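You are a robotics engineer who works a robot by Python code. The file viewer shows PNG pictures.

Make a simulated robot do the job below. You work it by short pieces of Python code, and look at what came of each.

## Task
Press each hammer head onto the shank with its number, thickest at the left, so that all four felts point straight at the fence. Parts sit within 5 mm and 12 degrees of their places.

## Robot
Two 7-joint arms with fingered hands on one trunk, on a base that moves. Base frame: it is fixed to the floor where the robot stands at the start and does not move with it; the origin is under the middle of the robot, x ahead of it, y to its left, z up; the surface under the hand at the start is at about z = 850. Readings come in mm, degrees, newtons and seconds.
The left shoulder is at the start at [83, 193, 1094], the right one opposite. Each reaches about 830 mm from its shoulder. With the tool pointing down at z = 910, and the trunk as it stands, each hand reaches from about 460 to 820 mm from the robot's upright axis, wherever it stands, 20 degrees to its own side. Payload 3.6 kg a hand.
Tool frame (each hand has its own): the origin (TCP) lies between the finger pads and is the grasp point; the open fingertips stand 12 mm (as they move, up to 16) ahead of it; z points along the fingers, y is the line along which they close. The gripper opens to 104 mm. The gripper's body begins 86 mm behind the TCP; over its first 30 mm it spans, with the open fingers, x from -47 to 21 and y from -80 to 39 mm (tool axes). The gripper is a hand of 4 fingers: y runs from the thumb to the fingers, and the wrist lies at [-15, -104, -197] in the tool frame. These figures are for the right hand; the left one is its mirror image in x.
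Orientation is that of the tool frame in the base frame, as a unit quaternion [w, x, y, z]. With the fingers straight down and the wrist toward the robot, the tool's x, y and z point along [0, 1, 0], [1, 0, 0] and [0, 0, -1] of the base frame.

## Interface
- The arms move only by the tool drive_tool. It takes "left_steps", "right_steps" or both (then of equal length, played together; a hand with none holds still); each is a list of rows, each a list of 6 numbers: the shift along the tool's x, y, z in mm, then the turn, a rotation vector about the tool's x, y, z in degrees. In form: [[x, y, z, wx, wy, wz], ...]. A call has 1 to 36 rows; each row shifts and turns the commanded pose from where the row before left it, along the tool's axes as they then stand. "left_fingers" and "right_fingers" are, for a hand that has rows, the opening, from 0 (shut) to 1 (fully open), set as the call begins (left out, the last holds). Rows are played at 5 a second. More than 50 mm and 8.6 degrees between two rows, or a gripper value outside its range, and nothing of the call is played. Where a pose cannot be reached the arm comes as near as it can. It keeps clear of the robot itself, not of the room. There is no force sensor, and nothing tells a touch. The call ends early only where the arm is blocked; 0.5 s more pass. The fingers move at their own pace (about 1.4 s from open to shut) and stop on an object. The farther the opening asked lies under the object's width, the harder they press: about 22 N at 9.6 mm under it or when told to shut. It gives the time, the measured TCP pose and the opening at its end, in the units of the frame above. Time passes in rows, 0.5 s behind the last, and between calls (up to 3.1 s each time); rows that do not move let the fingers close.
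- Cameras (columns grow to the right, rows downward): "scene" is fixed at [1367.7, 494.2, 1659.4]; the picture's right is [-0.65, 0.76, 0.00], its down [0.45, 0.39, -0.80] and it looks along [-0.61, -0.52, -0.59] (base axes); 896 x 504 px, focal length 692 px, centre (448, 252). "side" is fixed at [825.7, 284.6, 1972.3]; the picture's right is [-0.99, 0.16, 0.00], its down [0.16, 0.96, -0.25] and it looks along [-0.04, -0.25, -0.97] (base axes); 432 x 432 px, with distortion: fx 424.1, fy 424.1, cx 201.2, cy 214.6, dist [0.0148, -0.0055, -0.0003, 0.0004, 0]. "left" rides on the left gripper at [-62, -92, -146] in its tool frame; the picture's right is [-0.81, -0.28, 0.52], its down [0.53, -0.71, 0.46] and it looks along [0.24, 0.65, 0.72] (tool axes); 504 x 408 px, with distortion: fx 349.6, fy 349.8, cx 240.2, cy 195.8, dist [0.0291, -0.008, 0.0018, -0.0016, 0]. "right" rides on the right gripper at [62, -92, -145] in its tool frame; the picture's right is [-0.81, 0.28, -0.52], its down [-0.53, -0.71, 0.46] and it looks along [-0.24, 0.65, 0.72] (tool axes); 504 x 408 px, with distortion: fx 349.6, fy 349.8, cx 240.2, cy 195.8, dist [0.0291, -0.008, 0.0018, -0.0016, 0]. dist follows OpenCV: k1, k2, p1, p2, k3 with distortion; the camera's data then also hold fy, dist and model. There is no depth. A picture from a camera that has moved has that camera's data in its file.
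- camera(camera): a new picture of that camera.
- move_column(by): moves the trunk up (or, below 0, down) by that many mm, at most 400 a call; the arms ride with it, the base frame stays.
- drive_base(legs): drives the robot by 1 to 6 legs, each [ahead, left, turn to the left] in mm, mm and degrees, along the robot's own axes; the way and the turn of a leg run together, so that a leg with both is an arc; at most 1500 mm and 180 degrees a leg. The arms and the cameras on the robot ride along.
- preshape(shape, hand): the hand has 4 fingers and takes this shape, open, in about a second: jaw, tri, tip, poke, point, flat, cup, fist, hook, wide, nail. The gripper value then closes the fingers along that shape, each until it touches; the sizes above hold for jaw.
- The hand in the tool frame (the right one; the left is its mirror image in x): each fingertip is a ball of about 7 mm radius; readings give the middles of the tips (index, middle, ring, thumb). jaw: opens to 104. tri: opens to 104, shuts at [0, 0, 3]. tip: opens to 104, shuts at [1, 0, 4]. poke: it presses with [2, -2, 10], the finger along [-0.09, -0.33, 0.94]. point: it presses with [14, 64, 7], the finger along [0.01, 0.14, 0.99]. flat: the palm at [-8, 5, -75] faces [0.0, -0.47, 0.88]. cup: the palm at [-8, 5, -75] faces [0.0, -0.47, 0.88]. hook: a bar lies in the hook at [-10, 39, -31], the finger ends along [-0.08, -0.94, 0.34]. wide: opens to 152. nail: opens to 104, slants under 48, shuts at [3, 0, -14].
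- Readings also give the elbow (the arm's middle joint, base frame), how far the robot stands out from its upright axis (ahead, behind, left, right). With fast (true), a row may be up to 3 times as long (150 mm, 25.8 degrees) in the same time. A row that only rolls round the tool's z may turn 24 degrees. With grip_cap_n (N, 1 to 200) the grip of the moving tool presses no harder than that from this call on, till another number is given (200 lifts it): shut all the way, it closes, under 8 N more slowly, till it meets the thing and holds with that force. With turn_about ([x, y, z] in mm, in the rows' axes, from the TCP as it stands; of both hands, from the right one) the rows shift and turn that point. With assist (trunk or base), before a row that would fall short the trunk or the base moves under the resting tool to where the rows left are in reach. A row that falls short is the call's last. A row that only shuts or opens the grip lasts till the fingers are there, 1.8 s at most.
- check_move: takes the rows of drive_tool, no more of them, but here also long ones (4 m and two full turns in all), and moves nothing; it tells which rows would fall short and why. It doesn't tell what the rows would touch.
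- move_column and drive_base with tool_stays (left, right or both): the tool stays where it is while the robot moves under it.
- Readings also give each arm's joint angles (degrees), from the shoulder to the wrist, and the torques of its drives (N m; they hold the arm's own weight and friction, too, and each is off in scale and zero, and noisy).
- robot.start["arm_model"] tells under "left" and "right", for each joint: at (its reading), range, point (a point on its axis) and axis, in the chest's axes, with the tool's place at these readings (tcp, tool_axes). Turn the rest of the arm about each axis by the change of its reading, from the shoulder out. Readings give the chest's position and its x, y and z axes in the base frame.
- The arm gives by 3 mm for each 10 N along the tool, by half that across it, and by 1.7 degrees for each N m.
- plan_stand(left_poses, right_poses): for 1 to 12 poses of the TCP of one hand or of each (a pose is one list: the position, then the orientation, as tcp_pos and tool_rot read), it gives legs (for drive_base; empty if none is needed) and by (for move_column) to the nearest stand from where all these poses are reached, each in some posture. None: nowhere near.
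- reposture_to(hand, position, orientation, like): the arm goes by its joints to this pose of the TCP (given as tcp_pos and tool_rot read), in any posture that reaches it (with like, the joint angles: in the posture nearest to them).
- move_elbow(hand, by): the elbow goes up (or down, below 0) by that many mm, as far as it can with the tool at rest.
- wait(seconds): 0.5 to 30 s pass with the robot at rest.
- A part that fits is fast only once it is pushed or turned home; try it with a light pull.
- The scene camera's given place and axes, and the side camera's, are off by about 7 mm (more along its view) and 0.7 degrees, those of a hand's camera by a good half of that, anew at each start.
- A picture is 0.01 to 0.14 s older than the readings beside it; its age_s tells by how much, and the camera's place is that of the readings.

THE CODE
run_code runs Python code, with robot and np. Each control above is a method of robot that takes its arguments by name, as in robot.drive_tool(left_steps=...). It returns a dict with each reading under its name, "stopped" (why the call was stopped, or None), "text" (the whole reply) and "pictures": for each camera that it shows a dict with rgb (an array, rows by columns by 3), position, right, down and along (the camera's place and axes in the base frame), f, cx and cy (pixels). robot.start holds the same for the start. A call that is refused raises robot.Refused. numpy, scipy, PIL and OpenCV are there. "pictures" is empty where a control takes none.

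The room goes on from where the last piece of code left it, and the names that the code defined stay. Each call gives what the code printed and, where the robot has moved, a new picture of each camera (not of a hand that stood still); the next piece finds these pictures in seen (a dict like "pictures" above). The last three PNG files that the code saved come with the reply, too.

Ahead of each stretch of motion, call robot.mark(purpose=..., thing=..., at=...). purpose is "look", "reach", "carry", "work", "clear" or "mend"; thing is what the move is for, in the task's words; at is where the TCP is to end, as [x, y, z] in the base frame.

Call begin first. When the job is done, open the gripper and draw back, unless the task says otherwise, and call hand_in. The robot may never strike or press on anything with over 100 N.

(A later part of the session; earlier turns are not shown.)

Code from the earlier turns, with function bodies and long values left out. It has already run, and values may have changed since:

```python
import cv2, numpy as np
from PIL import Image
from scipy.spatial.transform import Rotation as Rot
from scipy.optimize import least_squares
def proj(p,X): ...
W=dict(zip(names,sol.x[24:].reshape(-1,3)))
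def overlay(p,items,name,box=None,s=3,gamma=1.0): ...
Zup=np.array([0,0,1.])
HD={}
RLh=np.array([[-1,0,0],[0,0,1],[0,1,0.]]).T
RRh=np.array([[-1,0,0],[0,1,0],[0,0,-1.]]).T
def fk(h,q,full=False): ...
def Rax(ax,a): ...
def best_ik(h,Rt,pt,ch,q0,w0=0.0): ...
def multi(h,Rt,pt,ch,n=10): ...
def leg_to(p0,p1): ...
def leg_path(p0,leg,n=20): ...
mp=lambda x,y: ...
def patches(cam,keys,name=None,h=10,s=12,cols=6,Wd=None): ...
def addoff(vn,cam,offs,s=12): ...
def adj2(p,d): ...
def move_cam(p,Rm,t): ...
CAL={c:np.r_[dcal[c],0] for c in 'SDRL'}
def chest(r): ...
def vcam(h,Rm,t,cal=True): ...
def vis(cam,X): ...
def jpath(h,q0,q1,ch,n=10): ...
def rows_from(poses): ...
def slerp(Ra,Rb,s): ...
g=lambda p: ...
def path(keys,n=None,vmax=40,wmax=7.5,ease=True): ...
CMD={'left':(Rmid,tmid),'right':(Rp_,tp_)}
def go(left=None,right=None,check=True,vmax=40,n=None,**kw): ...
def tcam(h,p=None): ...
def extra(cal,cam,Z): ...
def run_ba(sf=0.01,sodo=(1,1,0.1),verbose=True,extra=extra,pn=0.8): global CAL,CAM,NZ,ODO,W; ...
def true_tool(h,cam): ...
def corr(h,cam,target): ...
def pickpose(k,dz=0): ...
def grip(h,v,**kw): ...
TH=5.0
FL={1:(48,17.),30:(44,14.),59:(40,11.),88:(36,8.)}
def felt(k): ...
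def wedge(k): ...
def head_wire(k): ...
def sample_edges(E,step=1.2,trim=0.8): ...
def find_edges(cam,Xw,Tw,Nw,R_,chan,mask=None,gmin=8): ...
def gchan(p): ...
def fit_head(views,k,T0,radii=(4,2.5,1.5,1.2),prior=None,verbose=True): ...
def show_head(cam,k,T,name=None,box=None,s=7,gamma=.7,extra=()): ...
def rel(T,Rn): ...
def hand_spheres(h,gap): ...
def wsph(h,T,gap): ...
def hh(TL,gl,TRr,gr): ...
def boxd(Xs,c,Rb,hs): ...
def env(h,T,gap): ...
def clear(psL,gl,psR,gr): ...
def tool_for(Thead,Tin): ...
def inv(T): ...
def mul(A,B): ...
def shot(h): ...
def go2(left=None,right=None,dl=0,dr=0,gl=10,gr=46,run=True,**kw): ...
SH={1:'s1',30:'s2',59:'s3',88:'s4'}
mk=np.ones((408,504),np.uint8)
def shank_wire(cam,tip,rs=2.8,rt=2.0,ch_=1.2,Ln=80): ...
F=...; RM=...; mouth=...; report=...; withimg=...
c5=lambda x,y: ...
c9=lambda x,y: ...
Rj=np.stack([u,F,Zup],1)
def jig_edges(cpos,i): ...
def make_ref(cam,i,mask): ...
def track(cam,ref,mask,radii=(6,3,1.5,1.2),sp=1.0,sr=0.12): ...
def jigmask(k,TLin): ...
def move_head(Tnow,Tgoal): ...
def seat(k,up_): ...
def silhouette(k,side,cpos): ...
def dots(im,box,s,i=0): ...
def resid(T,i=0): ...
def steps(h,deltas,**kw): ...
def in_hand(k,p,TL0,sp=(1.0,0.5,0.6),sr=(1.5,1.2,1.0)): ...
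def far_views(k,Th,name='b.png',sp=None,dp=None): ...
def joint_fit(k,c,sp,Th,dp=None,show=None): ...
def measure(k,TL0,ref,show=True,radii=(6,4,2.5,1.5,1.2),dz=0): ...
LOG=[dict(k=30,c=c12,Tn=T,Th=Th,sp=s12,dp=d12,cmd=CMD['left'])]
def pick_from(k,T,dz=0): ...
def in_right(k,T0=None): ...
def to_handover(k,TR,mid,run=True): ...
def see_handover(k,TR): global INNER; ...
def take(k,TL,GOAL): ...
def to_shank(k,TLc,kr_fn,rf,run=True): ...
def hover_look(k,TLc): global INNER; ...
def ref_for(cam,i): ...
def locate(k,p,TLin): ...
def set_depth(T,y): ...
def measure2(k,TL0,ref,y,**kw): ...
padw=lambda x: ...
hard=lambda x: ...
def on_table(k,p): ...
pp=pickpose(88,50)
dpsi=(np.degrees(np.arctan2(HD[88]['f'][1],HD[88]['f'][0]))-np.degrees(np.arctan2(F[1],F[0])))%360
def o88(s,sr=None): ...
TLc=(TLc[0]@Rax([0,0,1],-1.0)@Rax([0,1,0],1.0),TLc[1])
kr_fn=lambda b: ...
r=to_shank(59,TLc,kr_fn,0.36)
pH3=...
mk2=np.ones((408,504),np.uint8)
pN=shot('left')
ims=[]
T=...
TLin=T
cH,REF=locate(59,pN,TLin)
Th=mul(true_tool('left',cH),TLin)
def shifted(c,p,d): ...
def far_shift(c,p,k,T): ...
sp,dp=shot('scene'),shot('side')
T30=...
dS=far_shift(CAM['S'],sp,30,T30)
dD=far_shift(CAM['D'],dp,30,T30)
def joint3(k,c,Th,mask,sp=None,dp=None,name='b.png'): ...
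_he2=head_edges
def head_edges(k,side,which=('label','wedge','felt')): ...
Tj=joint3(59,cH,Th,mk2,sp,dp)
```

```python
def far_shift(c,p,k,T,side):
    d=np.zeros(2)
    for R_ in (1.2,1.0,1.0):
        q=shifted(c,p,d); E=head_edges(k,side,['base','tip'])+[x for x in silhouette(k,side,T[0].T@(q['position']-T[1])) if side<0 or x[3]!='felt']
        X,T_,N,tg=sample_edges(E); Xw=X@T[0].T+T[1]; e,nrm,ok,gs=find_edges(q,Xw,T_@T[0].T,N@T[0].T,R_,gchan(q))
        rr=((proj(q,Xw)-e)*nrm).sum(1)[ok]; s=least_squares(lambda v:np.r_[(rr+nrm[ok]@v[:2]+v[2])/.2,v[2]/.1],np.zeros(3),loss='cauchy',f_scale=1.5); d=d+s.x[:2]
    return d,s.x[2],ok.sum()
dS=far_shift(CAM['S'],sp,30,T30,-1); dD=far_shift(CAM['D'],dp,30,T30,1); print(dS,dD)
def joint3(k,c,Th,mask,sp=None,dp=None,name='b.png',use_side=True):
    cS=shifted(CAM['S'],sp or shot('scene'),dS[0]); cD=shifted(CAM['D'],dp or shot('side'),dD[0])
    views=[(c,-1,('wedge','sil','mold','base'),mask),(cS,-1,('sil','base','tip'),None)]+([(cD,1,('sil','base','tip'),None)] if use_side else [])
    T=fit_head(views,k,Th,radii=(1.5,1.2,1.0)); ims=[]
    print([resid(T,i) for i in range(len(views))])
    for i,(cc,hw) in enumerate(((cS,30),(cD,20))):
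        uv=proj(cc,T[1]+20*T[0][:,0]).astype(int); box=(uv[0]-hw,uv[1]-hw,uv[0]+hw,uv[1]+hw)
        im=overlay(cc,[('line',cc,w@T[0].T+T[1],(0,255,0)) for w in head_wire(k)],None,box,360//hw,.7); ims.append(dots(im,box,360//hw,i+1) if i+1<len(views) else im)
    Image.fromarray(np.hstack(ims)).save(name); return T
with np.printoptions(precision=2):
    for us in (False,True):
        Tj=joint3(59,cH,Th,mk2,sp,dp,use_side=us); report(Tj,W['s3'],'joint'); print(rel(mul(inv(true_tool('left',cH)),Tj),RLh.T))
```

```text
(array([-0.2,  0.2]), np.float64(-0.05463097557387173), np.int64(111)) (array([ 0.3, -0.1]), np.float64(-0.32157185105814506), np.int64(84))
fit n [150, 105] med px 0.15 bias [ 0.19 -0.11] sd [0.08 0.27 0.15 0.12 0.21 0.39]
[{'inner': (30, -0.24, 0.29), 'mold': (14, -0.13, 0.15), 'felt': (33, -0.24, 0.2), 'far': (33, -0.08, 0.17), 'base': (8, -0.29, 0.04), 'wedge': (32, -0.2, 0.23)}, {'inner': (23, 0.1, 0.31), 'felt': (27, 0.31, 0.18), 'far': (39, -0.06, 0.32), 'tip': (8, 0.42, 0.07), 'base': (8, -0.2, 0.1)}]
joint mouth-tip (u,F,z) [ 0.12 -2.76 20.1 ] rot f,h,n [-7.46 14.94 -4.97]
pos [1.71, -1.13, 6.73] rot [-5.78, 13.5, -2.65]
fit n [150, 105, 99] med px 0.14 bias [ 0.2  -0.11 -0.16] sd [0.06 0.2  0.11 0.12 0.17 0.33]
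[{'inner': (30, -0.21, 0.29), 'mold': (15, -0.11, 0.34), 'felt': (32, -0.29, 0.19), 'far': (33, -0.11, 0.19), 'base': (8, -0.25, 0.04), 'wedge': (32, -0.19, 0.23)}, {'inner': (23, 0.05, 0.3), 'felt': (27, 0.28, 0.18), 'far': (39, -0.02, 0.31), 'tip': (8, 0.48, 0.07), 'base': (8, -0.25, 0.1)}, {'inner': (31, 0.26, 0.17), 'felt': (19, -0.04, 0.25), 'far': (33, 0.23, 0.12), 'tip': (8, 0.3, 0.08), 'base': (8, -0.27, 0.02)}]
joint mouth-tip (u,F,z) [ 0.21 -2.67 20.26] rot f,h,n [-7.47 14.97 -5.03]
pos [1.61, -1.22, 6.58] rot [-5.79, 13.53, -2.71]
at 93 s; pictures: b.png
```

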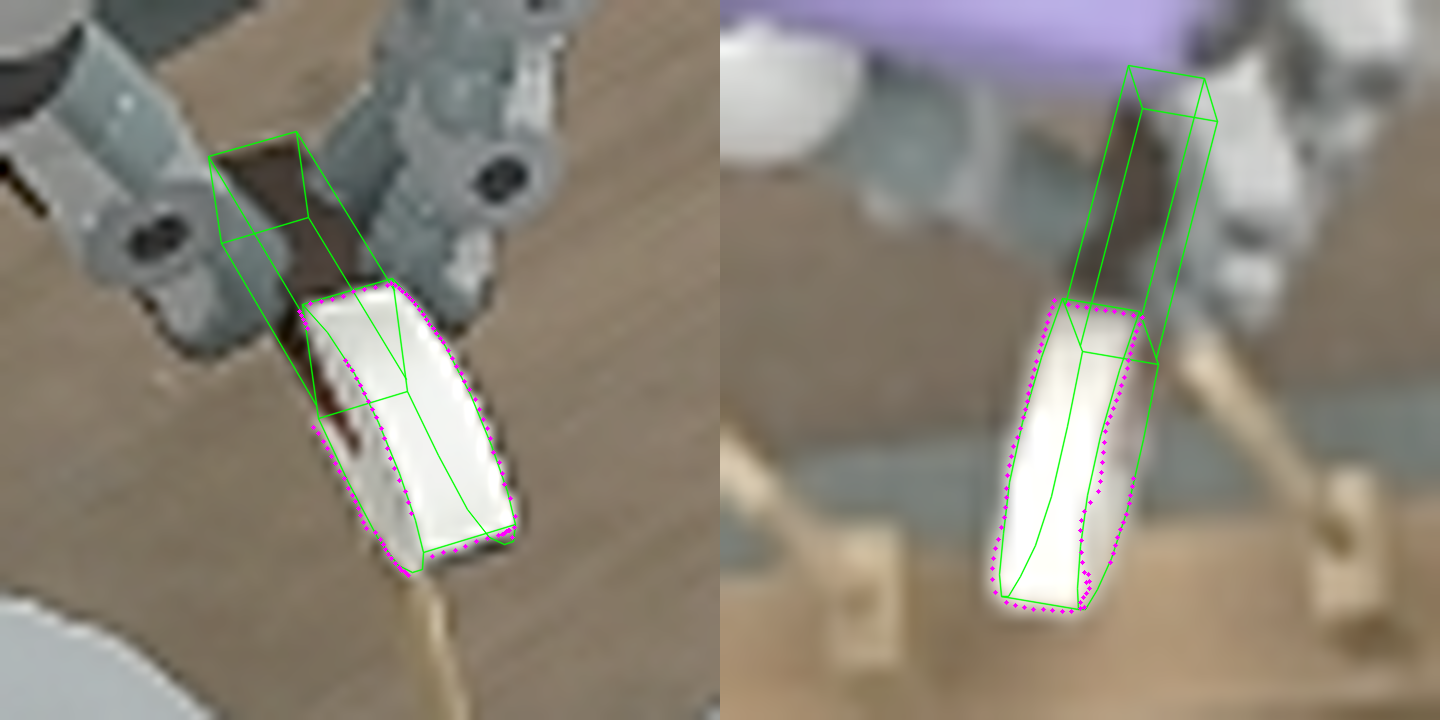

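```python
goal=(RM@Rax([1,0,0],-1.0),W['s3']+[0,0,6+4.0]); tgt=move_head(Tj,goal); print(tgt[1]-CMD['left'][1],env('left',tgt,10))
TLin=mul(inv(true_tool('left',cH)),Tj)
r=go(left=[tgt],n=5)
def measure3(k,TL0,ref,mask,dz=0):
    global mk
    old=mk; mk=mask
    c,Tn,Th=measure(k,TL0,ref,dz=dz); mk=old
    Tj=joint3(k,c,Th,mask,LOG[-1]['sp'],LOG[-1]['dp'])
    with np.printoptions(precision=2): report(Tj,W[SH[k]],'joint')
    Tn=mul(inv(true_tool('left',c)),Tj); print(rel(Tn,RLh.T)); return c,Tn,Tj
c,TLin,Tj=measure3(59,TLin,ref_for(adj2(shot('left'),CAL['L']),3),mk2)
```

```text
[  1.2   3.5 -16.3] {'table': np.float64(146.44452607788628), 'fence': np.float64(55.57744894603722), 'easel': np.float64(203.5935908934691), 'shanks': np.float64(8.19791768366914)}
rows 5 stopped None t 94.3 []
left tcp [1064.9 -158.4 1008. ] cmd [1064.8 -157.8 1008.1] rot err [0.1 0.  0.1] gap 3.2 q [106.  65. -75.  76. 117. -67. -57.]
   tips [[-11.4, 6.6, 3.6], [10.2, 9.9, 4.6], [25.3, -4.3, -65.1], [0.7, -11.1, 2.9]]
track [ 0.06  0.05 -1.37  0.02 -0.06  0.05] sd [0.2  0.29 0.08 0.06 0.04 0.02] {'fi': (82, 0.09), 'fo': (80, 0.03), 'fe': (12, 0.01), 'r-': (34, -0.48), 'p-': (40, 0.35), 'b0': (6, 0.03), 'b1': (13, 0.2), 'b2': (6, 0.05), 'b3': (7, 0.2), 'k1': (25, 0.02), 'k-1': (26, 0.06)}
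in left pos [-0.37, -1.11, 8.18] rot [-2.21, 8.68, -3.12] {'inner': (31, -0.14, 0.19), 'mold': (17, -0.18, 0.4), 'felt': (24, -0.26, 0.26), 'far': (33, -0.09, 0.19), 'base': (8, -0.39, 0.04), 'wedge': (34, -0.24, 0.36)}
tool-cmd (u,F,z) [-0.5  0.8  0.9] [0.1 0.1 0.2]
head mouth-tip (u,F,z) [-0.35  2.1   2.21] rot f,h,n [ 2.85 -4.62 -0.23]
fit n [142, 101, 92] med px 0.12 bias [ 0.16 -0.07 -0.09] sd [0.06 0.22 0.11 0.14 0.18 0.37]
[{'inner': (31, -0.14, 0.18), 'mold': (16, -0.14, 0.27), 'felt': (22, -0.39, 0.25), 'far': (33, -0.06, 0.22), 'base': (8, -0.16, 0.04), 'wedge': (32, -0.2, 0.22)}, {'inner': (31, 0.09, 0.23), 'felt': (19, 0.1, 0.15), 'far': (35, -0.0, 0.09), 'tip': (8, 0.31, 0.02), 'base': (8, -0.11, 0.07)}, {'inner': (22, 0.32, 0.23), 'felt': (21, -0.34, 0.11), 'far': (33, 0.12, 0.05), 'tip': (8, 0.22, 0.04), 'base': (8, -0.1, 0.06)}]
joint mouth-tip (u,F,z) [-0.04  2.17  2.75] rot f,h,n [ 2.68 -5.05  0.75]
pos [-0.45, -1.38, 7.61] rot [-2.28, 8.29, -2.11]
at 94 s; pictures: scene, left, side, a.png, b.png
```

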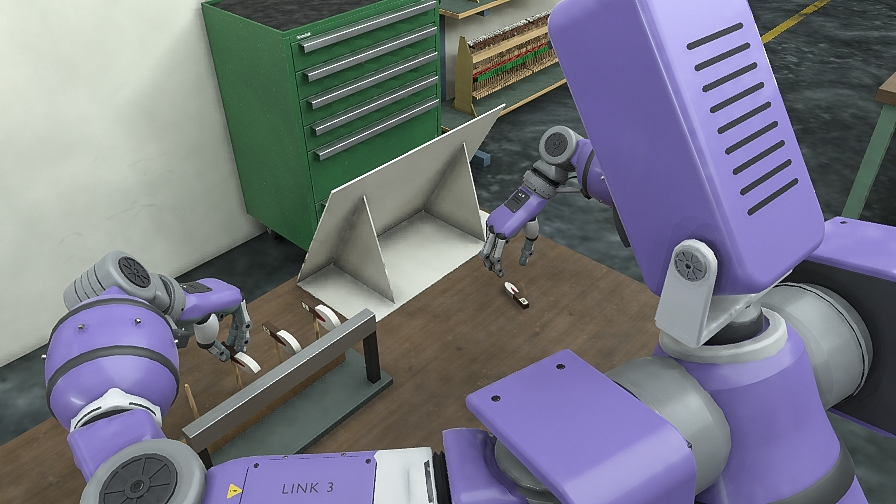

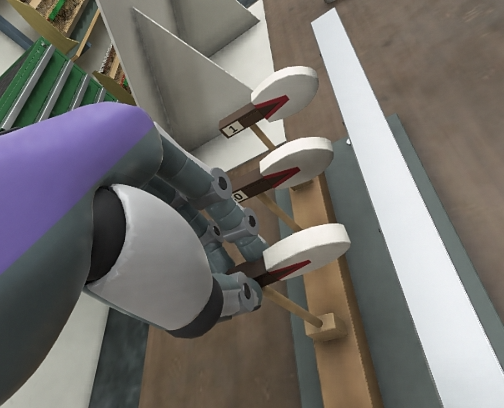

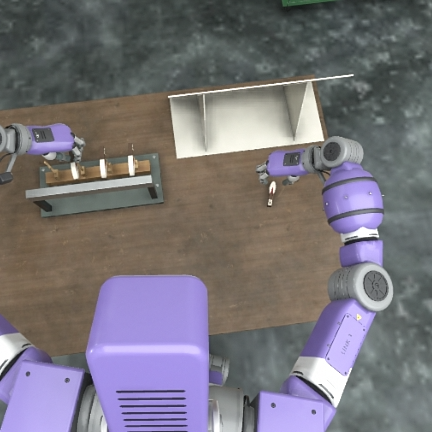

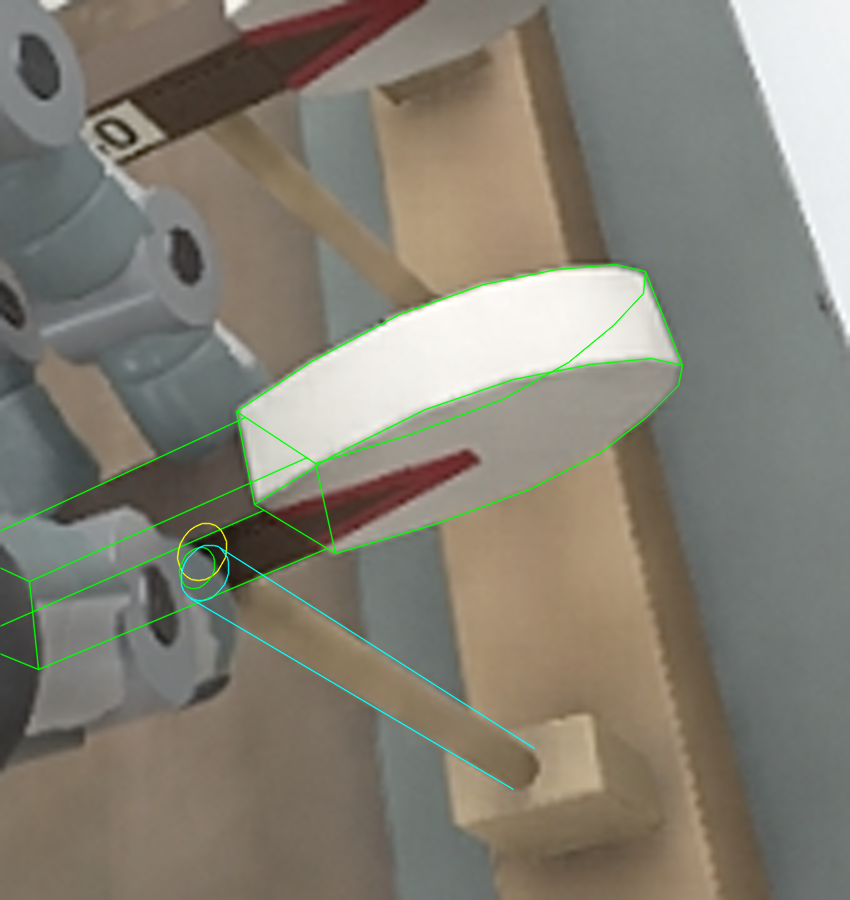

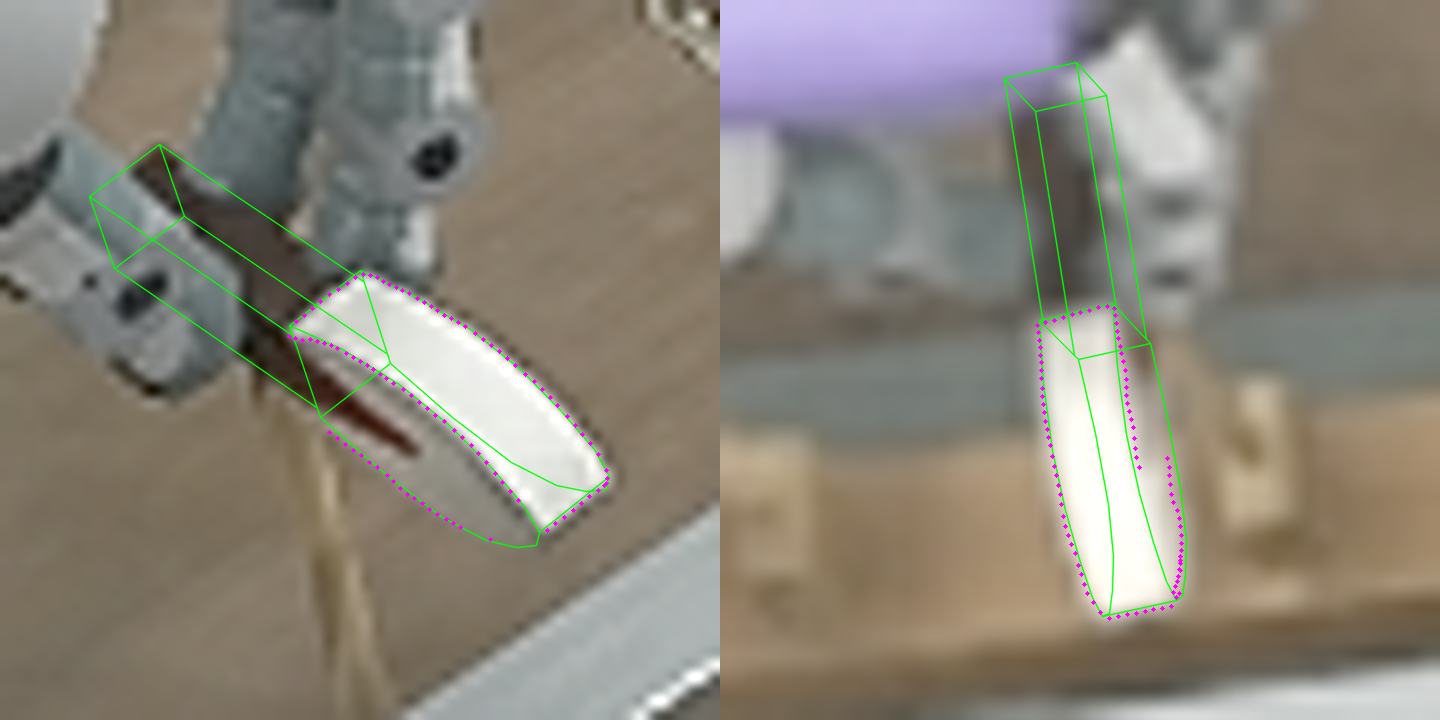

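```python
REF=make_ref(c,3,jigmask(59,TLin))
c,TLin,Tj=measure3(59,TLin,REF,mk2)
e=mouth(Tj)-W['s3']; hgt=e[2]; e[2]=0; print(e,hgt)
robot.mark(purpose='work',thing='hammer head 59',at=[float(x) for x in CMD['left'][1]-e-[0,0,12]])
if np.linalg.norm(e)<4 and 0.8<hgt<5:
    r=steps('left',[-e-[0,0,0.3],[0,0,-(hgt-0.3)],[0,0,-3.0]])
    c,TLin,Tj=measure3(59,TLin,REF,mk2)
```

```text
track [ 0.1   0.09 -1.35  0.02 -0.05  0.06] sd [0.18 0.27 0.07 0.05 0.04 0.02] {'fi': (82, 0.02), 'fo': (80, -0.01), 'fe': (12, 0.01), 'r-': (34, -0.03), 'r+': (21, -0.02), 'p-': (32, 0.01), 'b0': (6, 0.0), 'b1': (13, -0.01), 'b2': (5, -0.06), 'b3': (7, -0.07), 'k1': (26, -0.0), 'k-1': (25, 0.02)}
in left pos [-0.39, -1.2, 8.0] rot [-2.17, 8.58, -2.93] {'inner': (31, -0.12, 0.19), 'mold': (17, -0.17, 0.4), 'felt': (25, -0.26, 0.27), 'far': (33, -0.08, 0.19), 'base': (8, -0.39, 0.04), 'wedge': (34, -0.24, 0.37)}
tool-cmd (u,F,z) [-0.5  0.8  0.9] [0.1 0.1 0.2]
head mouth-tip (u,F,z) [-0.26  2.12  2.35] rot f,h,n [ 2.89 -4.73 -0.03]
fit n [143, 100, 93] med px 0.12 bias [ 0.15 -0.07 -0.09] sd [0.07 0.22 0.11 0.14 0.18 0.36]
[{'inner': (31, -0.09, 0.2), 'mold': (16, -0.15, 0.27), 'felt': (23, -0.4, 0.25), 'far': (33, -0.05, 0.22), 'base': (8, -0.15, 0.04), 'wedge': (32, -0.19, 0.21)}, {'inner': (31, 0.09, 0.23), 'felt': (18, 0.12, 0.15), 'far': (35, 0.0, 0.09), 'tip': (8, 0.31, 0.02), 'base': (8, -0.1, 0.07)}, {'inner': (23, 0.31, 0.23), 'felt': (21, -0.36, 0.12), 'far': (33, 0.11, 0.05), 'tip': (8, 0.21, 0.03), 'base': (8, -0.11, 0.07)}]
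joint mouth-tip (u,F,z) [-0.04  2.17  2.73] rot f,h,n [ 2.67 -5.06  0.75]
pos [-0.46, -1.38, 7.6] rot [-2.3, 8.29, -2.11]
[0.  2.2 0. ] 2.727286061938912
t 95.4 stopped None tcp-cmd [0.2 0.2 0.3] gap 4.8 tips [[-2.3, 8.5, 4.7], [9.8, 6.6, 4.0], [25.3, -4.3, -65.1], [-1.3, -10.4, 3.2]] tq [12.09, 2.04, 7.24, 1.32, 0.51, 0.83, 0.15] []
track [-0.23 -1.13 -0.   -0.03 -0.02  0.11] sd [0.19 0.27 0.08 0.06 0.04 0.02] {'fi': (82, 0.02), 'fo': (77, 0.01), 'fe': (10, 0.02), 'r-': (32, 0.03), 'r+': (18, -0.01), 'p-': (30, -0.02), 'b0': (6, -0.0), 'b1': (13, -0.19), 'b2': (6, 0.07), 'b3': (7, -0.11), 'k1': (24, -0.02), 'k-1': (24, -0.03)}
in left pos [-13.7, -7.38, -2.05] rot [-7.12, 23.44, -37.74] {'inner': (11, 0.09, 0.48), 'mold': (9, 0.17, 0.44), 'felt': (3, 0.14, 0.29), 'far': (14, 0.17, 0.42), 'base': (2, -0.68, 0.78), 'wedge': (1, 0.1, 0.0)}
tool-cmd (u,F,z) [-0.6  1.4  1.9] [0.1 0.2 0.1]
head mouth-tip (u,F,z) [ 3.98 18.8   7.58] rot f,h,n [  1.4   12.07 -34.32]
fit n [39, 23, 11] med px 0.29 bias [-0.22 -0.01 -0.18] sd [0.34 0.39 0.4  0.51 0.54 0.59]
[{'inner': (11, 0.23, 0.49), 'mold': (8, 0.19, 0.51), 'felt': (3, -0.41, 0.64), 'far': (15, 0.31, 0.32), 'base': (1, -0.17, 0.0), 'wedge': (1, -0.29, 0.0)}, {'inner': (5, -0.07, 0.14), 'felt': (8, -0.05, 0.63), 'far': (8, 0.05, 0.3), 'tip': (2, 0.22, 0.12)}, {'base': (4, -1.06, 0.04), 'far': (7, 0.46, 0.34)}]
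joint mouth-tip (u,F,z) [ 5.11 17.75  8.27] rot f,h,n [ -0.17  11.27 -32.38]
pos [-12.58, -8.09, -2.88] rot [-8.49, 22.8, -35.59]
at 95 s; pictures: scene, left, side, a.png, b.png
```

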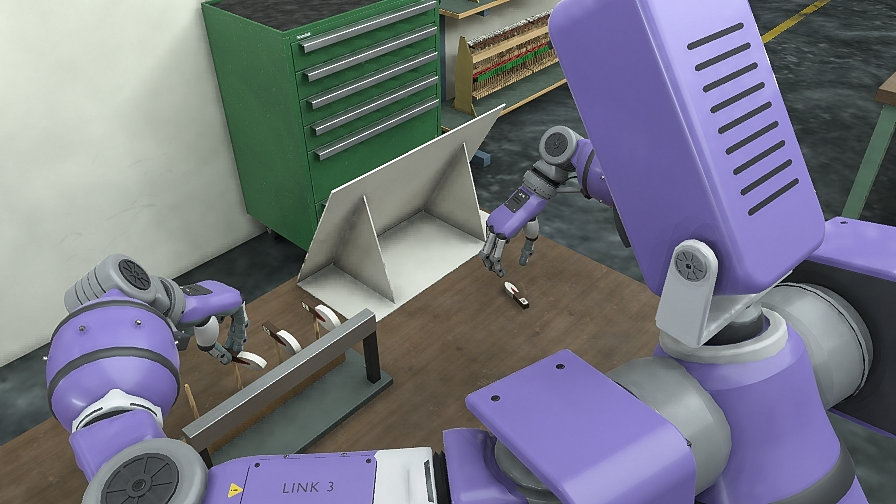

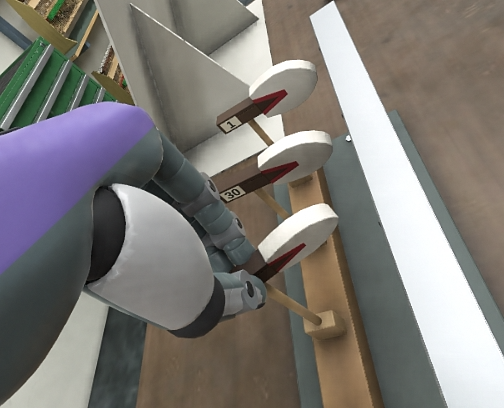

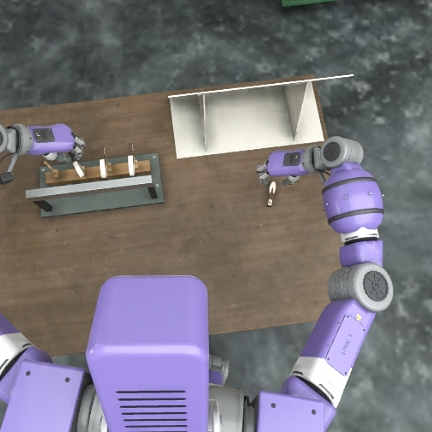

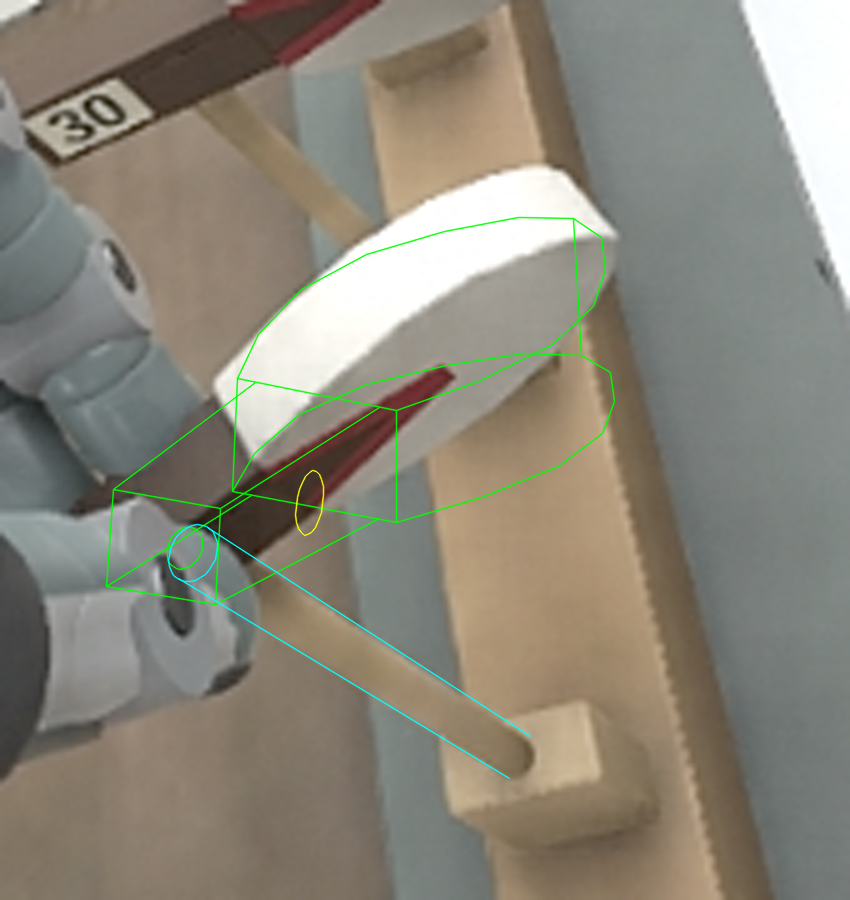

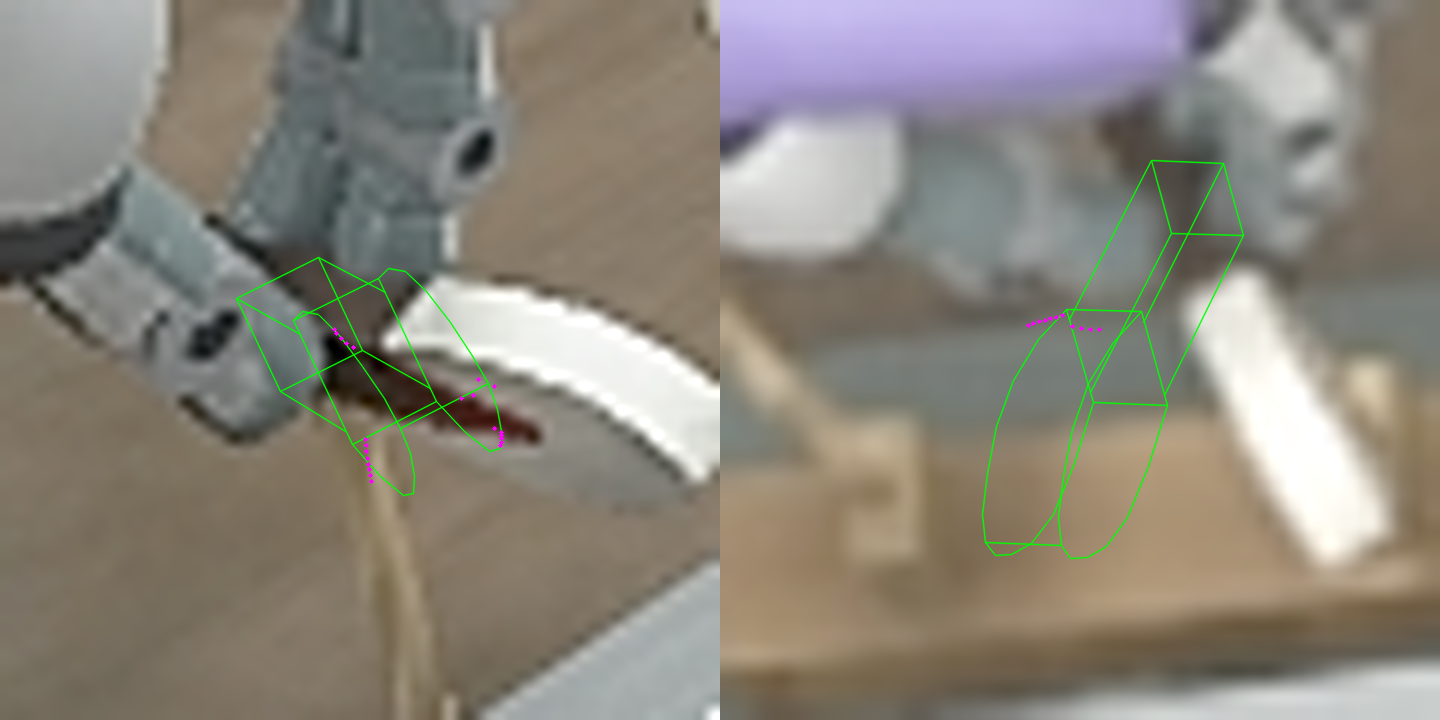

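```python
def robust_in_hand(k,p,base,mask,yaws=range(-20,21,5)):
    cL=tcam('left',p); best=None
    for yw in yaws:
        for dz in (0,-2.5):
            T0=(RLh.T@Rax([0,1,0],yw)@Rax([1,0,0],-2),base+[0,0,dz])
            pr=lambda R2,t2:hard(np.r_[(t2-T0[1])/[3,0.8,2.5],np.degrees(Rot.from_matrix(T0[0].T@R2).as_rotvec())/[4,6,3]])
            try: T=fit_head([(cL,-1,('wedge','sil','mold','base'),mask)],k,T0,radii=(6,3,1.5,1.2),prior=pr,verbose=False)
            except Exception: continue
            cam,X,e,nrm,tg=fit_head.data[0]; rr=((proj(cam,X@T[0].T+T[1])-e)*nrm).sum(1); sc=(np.abs(rr+.15)<0.5).sum()
            if best is None or sc>best[0]: best=(sc,T)
    print('robust',best[0],rel(best[1],RLh.T)); return best[1]
p=shot('left'); c=track(adj2(p,CAL['L']),REF,jigmask(59,(RLh.T@Rax([0,1,0],-9),np.array([0,-1.3,6.]))))
Tn=robust_in_hand(59,p,np.array([0,-1.5,7.]),mk,range(-20,1,5)); Th=mul(true_tool('left',c),Tn)
with np.printoptions(precision=2):
    report(Th,W['s3'],'left'); Tj=joint3(59,c,Th,mk); report(Tj,W['s3'],'joint'); TLin=mul(inv(true_tool('left',c)),Tj); print(rel(TLin,RLh.T))
Tt=true_tool('left',c); print('tool-cmd',Rj.T@(Tt[1]-CMD['left'][1]))
show_head(c,59,Tj,'a.png',(205,190,365,340),6,extra=shank_wire(c,W['s3'],3,2.2,1.5)+[('ball',c,Tt[0]@np.array(x)+Tt[1],7,(255,0,0)) for x in r['left_fingertips']]);
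```

```text
track [-0.34 -1.22 -0.03 -0.01 -0.04  0.11] sd [0.19 0.28 0.08 0.06 0.04 0.02] {'fi': (82, 0.02), 'fo': (77, 0.0), 'fe': (10, 0.02), 'r-': (30, 0.0), 'r+': (16, -0.04), 'p-': (25, -0.1), 'b0': (6, -0.01), 'b1': (13, -0.2), 'b2': (6, 0.06), 'b3': (7, -0.16), 'k1': (26, -0.02), 'k-1': (24, 0.02)}
robust 136 pos [0.02, -1.42, 6.54] rot [-1.66, -8.0, 0.64]
left mouth-tip (u,F,z) [ 0.15 -0.1  -0.86] rot f,h,n [  3.4  -21.3    2.86]
fit n [139, 95, 106] med px 0.14 bias [ 0.21 -0.03 -0.06] sd [0.05 0.25 0.15 0.13 0.25 0.41]
[{'inner': (31, -0.16, 0.2), 'mold': (10, -0.17, 0.16), 'felt': (25, -0.29, 0.21), 'far': (33, -0.1, 0.19), 'base': (8, -0.35, 0.09), 'wedge': (32, -0.26, 0.21)}, {'inner': (31, 0.14, 0.21), 'felt': (13, 0.08, 0.34), 'far': (35, -0.07, 0.12), 'tip': (8, 0.18, 0.06), 'base': (8, -0.25, 0.05)}, {'inner': (31, 0.2, 0.2), 'felt': (26, -0.63, 0.29), 'far': (33, 0.15, 0.06), 'tip': (8, -0.34, 0.05), 'base': (8, -0.02, 0.04)}]
joint mouth-tip (u,F,z) [-0.01  0.11 -1.01] rot f,h,n [  3.67 -20.6    1.89]
pos [-0.13, -1.35, 6.69] rot [-1.49, -7.35, -0.38]
tool-cmd [-0.6  1.4  1.9]
at 95 s; pictures: b.png, a.png
```

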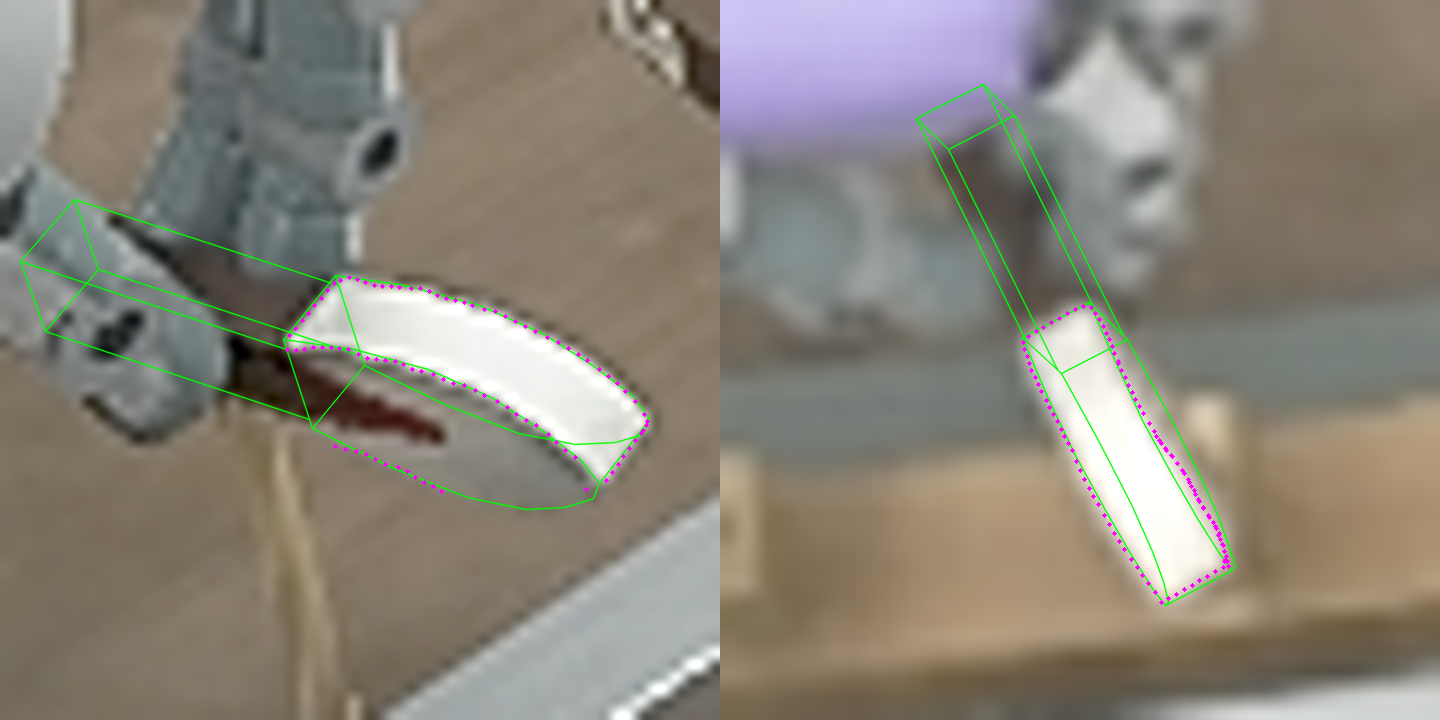

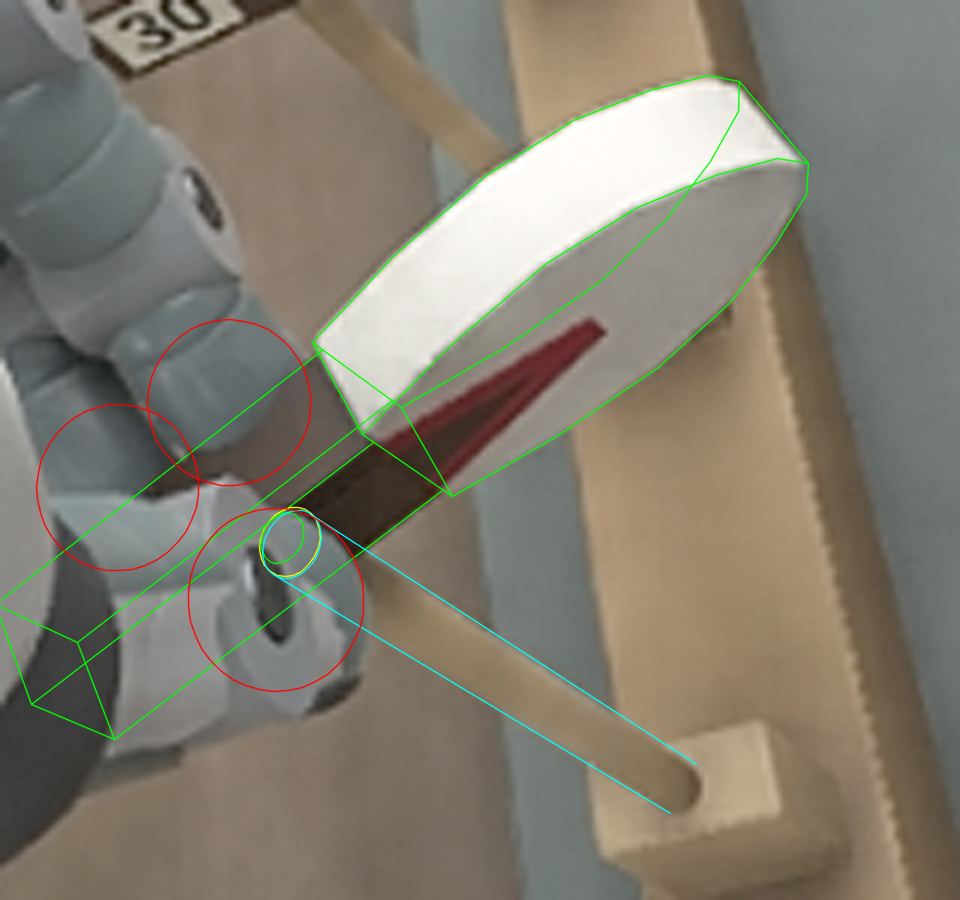

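```python
goal=(RM@Rax([0,1,0],-3.5)@Rax([1,0,0],-0.3),W['s3']+[0,0,6-3.0]); tgt=move_head(Tj,goal); print(tgt[1]-CMD['left'][1],np.degrees(Rot.from_matrix((RM@RLh).T@tgt[0]).as_rotvec()))
robot.mark(purpose='mend',thing='hammer head 59',at=[float(x) for x in tgt[1]])
r=go(left=[tgt],n=5,grip_cap_n=14); print(r['left_joint torques'])
def measure4(k,base,yaws=range(-15,16,5),mask=None):
    mask=mk if mask is None else mask
    p=shot('left'); Tn=robust_in_hand(k,p,base,mask,yaws); cam=adj2(p,CAL['L'])
    c=track(cam,ref_for(cam,int(SH[k][1])),jigmask(k,Tn)); Tt=true_tool('left',c); Th=mul(Tt,Tn)
    with np.printoptions(precision=2):
        report(Th,W[SH[k]],'left'); Tj=joint3(k,c,Th,mask); report(Tj,W[SH[k]],'joint'); Tn=mul(inv(Tt),Tj); print('in hand',rel(Tn,RLh.T),'tool-cmd',Rj.T@(Tt[1]-CMD['left'][1]))
    show_head(c,k,Tj,'a.png',(205,190,365,340),6,extra=shank_wire(c,W[SH[k]],3,2.2,1.5)+[('ball',c,Tt[0]@np.array(x)+Tt[1],7,(255,0,0)) for x in r['left_fingertips']])
    return c,Tn,Tj
c,TLin,Tj=measure4(59,TLin[1])
```

```text
[-1.1 -0.3 -2.1] [-1.1  0.5  3.9]
rows 5 stopped None t 96.8 []
left tcp [1063.8 -159.7 1001.1] cmd [1063.6 -160.3 1000.3] rot err [-0.1 -0.  -0. ] gap 5.3 q [108.  55. -74.  60. 118. -84. -74.]
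   tips [[-8.9, 6.4, 3.2], [8.7, 9.2, 4.8], [25.3, -4.3, -65.1], [0.6, -11.8, 2.8]]
[13.19, 1.22, 4.87, 0.8, 0.22, -0.24, 0.16]
robust 133 pos [-0.68, -1.95, 6.9] rot [-1.33, 8.99, -0.0]
track [-1.98 -0.61 -0.38  0.03 -0.3   0.02] sd [0.46 0.29 0.08 0.06 0.1  0.02] {'fi': (86, 0.03), 'fo': (78, 0.0), 'fe': (12, 0.02), 'r-': (21, -0.05), 'p-': (26, -0.05), 'b0': (6, 0.11), 'b1': (13, 0.02), 'b2': (6, 0.09), 'b3': (8, 0.03), 'k1': (7, -0.09), 'k-1': (22, -0.01)}
left mouth-tip (u,F,z) [-0.41 -0.05 -2.5 ] rot f,h,n [-0.47 13.02  0.38]
fit n [134, 109, 109] med px 0.16 bias [ 0.19 -0.25 -0.2 ] sd [0.05 0.26 0.12 0.12 0.19 0.42]
[{'inner': (31, -0.16, 0.2), 'mold': (10, -0.19, 0.29), 'felt': (21, -0.37, 0.2), 'far': (32, -0.12, 0.22), 'base': (8, -0.17, 0.09), 'wedge': (32, -0.2, 0.18)}, {'inner': (29, 0.31, 0.3), 'felt': (29, 0.4, 0.44), 'far': (35, 0.08, 0.11), 'tip': (8, 0.75, 0.07), 'base': (8, -0.55, 0.05)}, {'inner': (28, 0.51, 0.21), 'felt': (32, 0.06, 0.27), 'far': (33, 0.23, 0.1), 'tip': (8, 0.25, 0.11), 'base': (8, -0.47, 0.06)}]
joint mouth-tip (u,F,z) [ 0.04  0.23 -1.59] rot f,h,n [-0.29 13.01  0.68]
in hand pos [-1.02, -2.38, 5.98] rot [-1.17, 8.98, 0.31] tool-cmd [-1.42  0.89  2.67]
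at 97 s; pictures: scene, left, side, b.png, a.png
```

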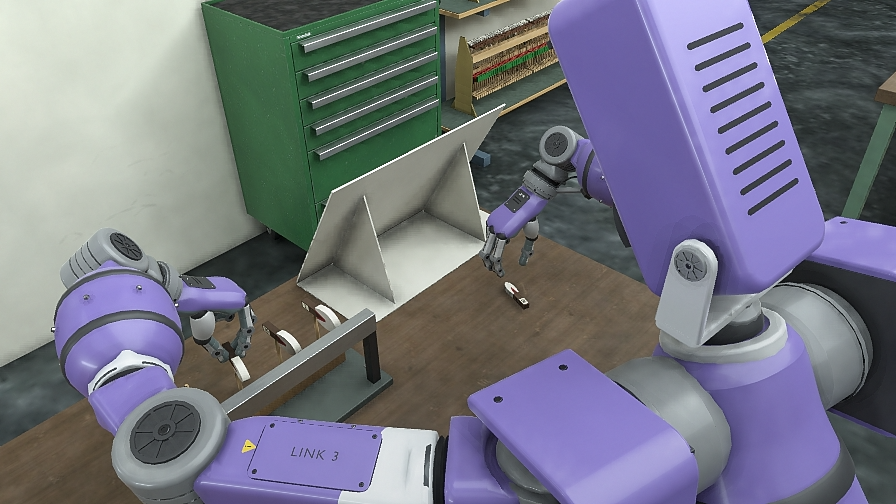

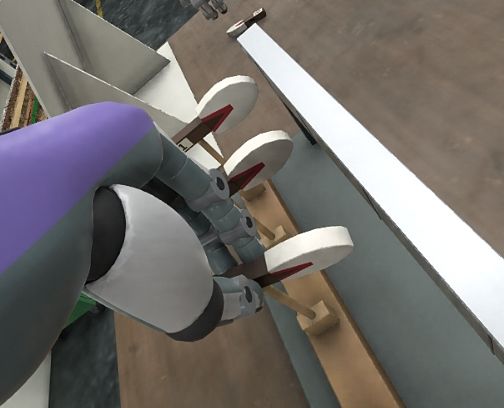

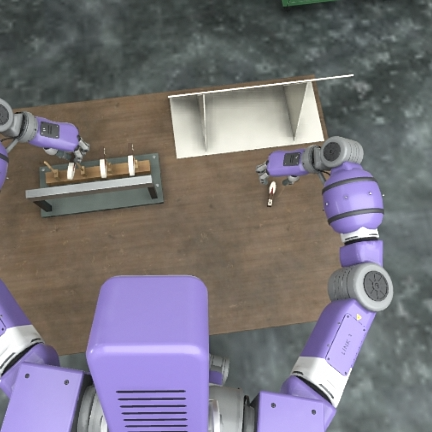

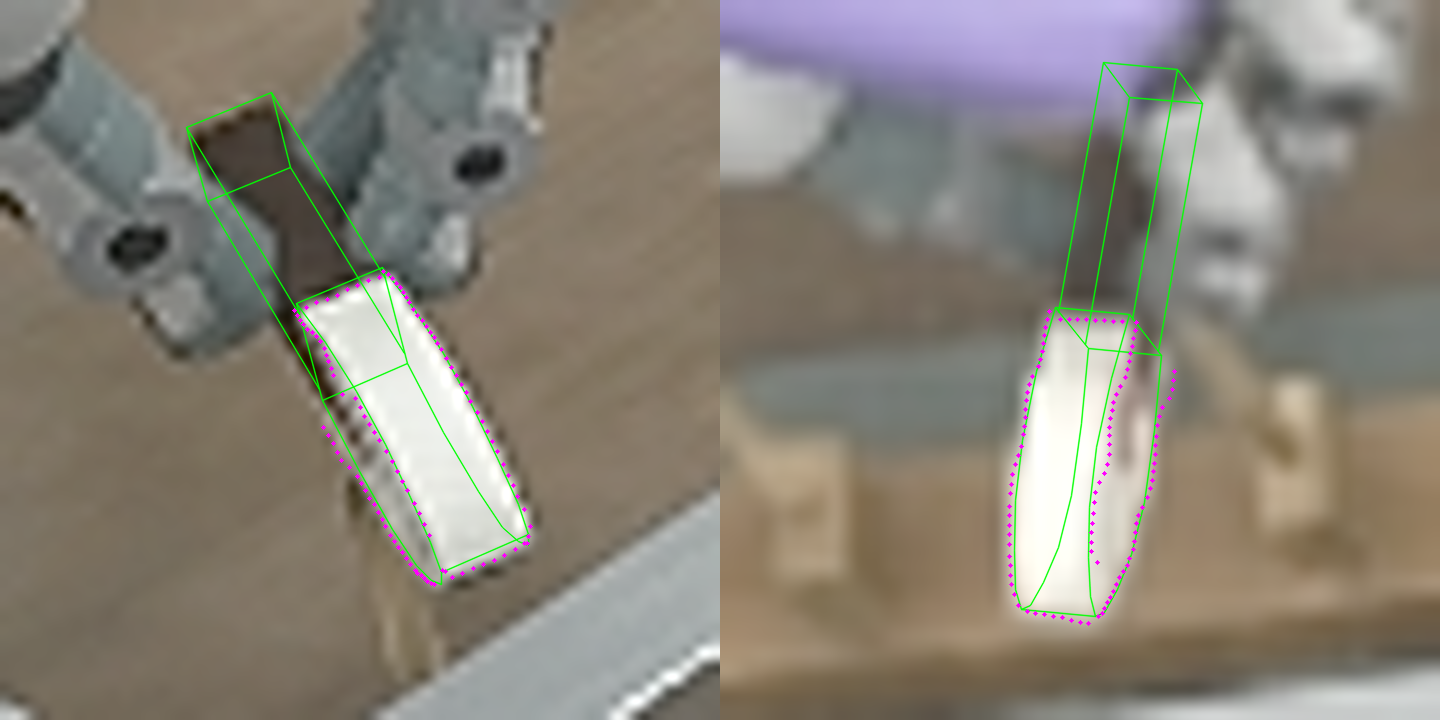

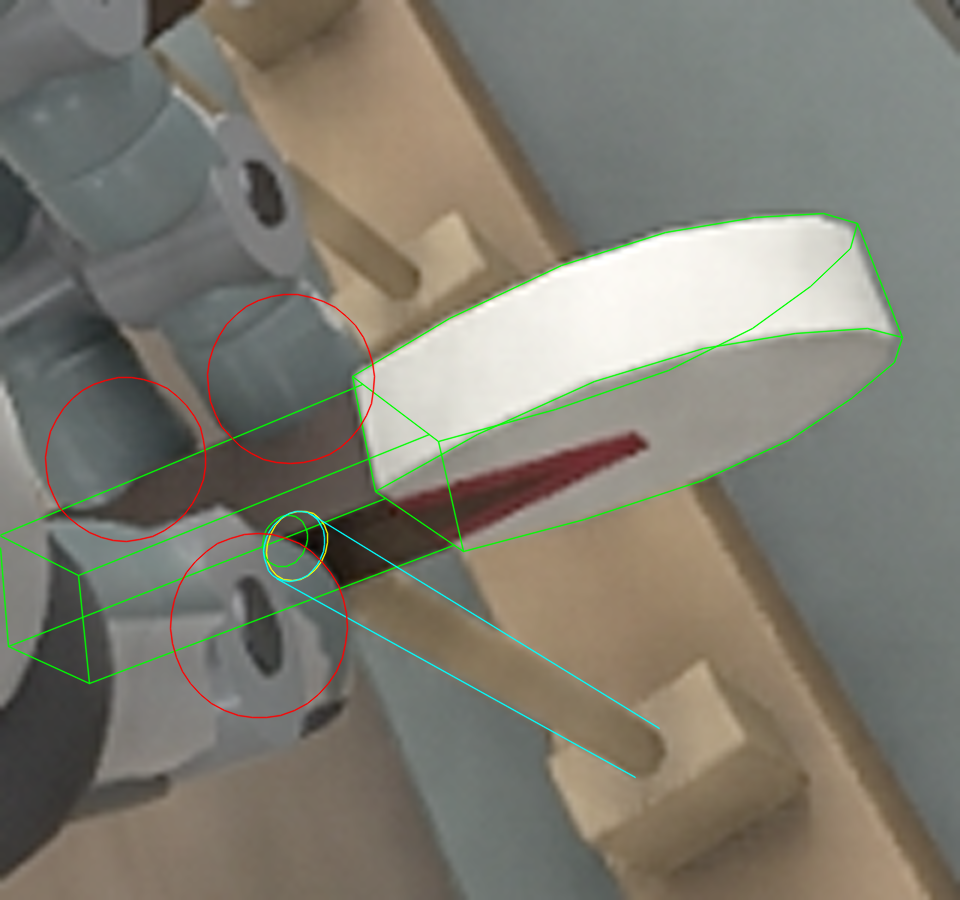

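```python
m=W['s3']; Rz=Rax(Zup,11.5); tgt=(Rz@CMD['left'][0],m+Rz@(CMD['left'][1]-m)+[0,0,-2.0])
r=go(left=[tgt],n=4); print(r['left_joint torques'])
c,TLin,Tj=measure4(59,TLin[1])
```

```text
rows 4 stopped None t 97.9 []
left tcp [1064.1 -160.3 1001.3] cmd [1063.9 -160.4  998.3] rot err [-0.3  0.  -0.2] gap 5.2 q [110.  60. -79.  69. 118. -74. -62.]
   tips [[-7.6, 7.2, 3.9], [9.3, 9.0, 3.6], [25.3, -4.3, -65.1], [0.6, -11.8, 2.8]]
[10.63, 1.41, 5.14, 0.8, 0.09, -0.3, 0.1]
robust 131 pos [-0.75, -1.89, 6.13] rot [-1.43, 7.19, 0.39]
track [ 0.02 -0.67  0.66 -0.04 -0.18 -0.04] sd [0.29 0.29 0.08 0.06 0.06 0.02] {'fi': (85, 0.08), 'fo': (74, 0.03), 'fe': (8, 0.03), 'r-': (34, -0.38), 'p-': (31, 0.36), 'b0': (6, 0.08), 'b1': (13, 0.01), 'b2': (6, 0.1), 'b3': (7, 0.18), 'k1': (16, -0.04), 'k-1': (22, 0.01)}
left mouth-tip (u,F,z) [-0.04  0.04 -2.82] rot f,h,n [-0.61 -0.17  1.01]
fit n [138, 113, 91] med px 0.12 bias [ 0.18 -0.08 -0.2 ] sd [0.05 0.24 0.12 0.13 0.18 0.37]
[{'inner': (31, -0.16, 0.16), 'mold': (15, -0.22, 0.44), 'felt': (19, -0.33, 0.24), 'far': (33, -0.01, 0.23), 'base': (8, -0.21, 0.09), 'wedge': (32, -0.19, 0.21)}, {'inner': (31, 0.18, 0.19), 'felt': (31, 0.15, 0.29), 'far': (35, -0.07, 0.19), 'tip': (8, 0.2, 0.12), 'base': (8, -0.2, 0.05)}, {'inner': (31, 0.26, 0.1), 'felt': (11, -0.79, 0.31), 'far': (33, 0.25, 0.04), 'tip': (8, 0.16, 0.05), 'base': (8, -0.24, 0.03)}]
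joint mouth-tip (u,F,z) [ 0.06  0.11 -2.65] rot f,h,n [-0.63 -0.27  1.24]
in hand pos [-0.83, -2.0, 5.95] rot [-1.44, 7.09, 0.62] tool-cmd [-1.18  0.8   3.59]
at 98 s; pictures: scene, left, side, b.png, a.png
```

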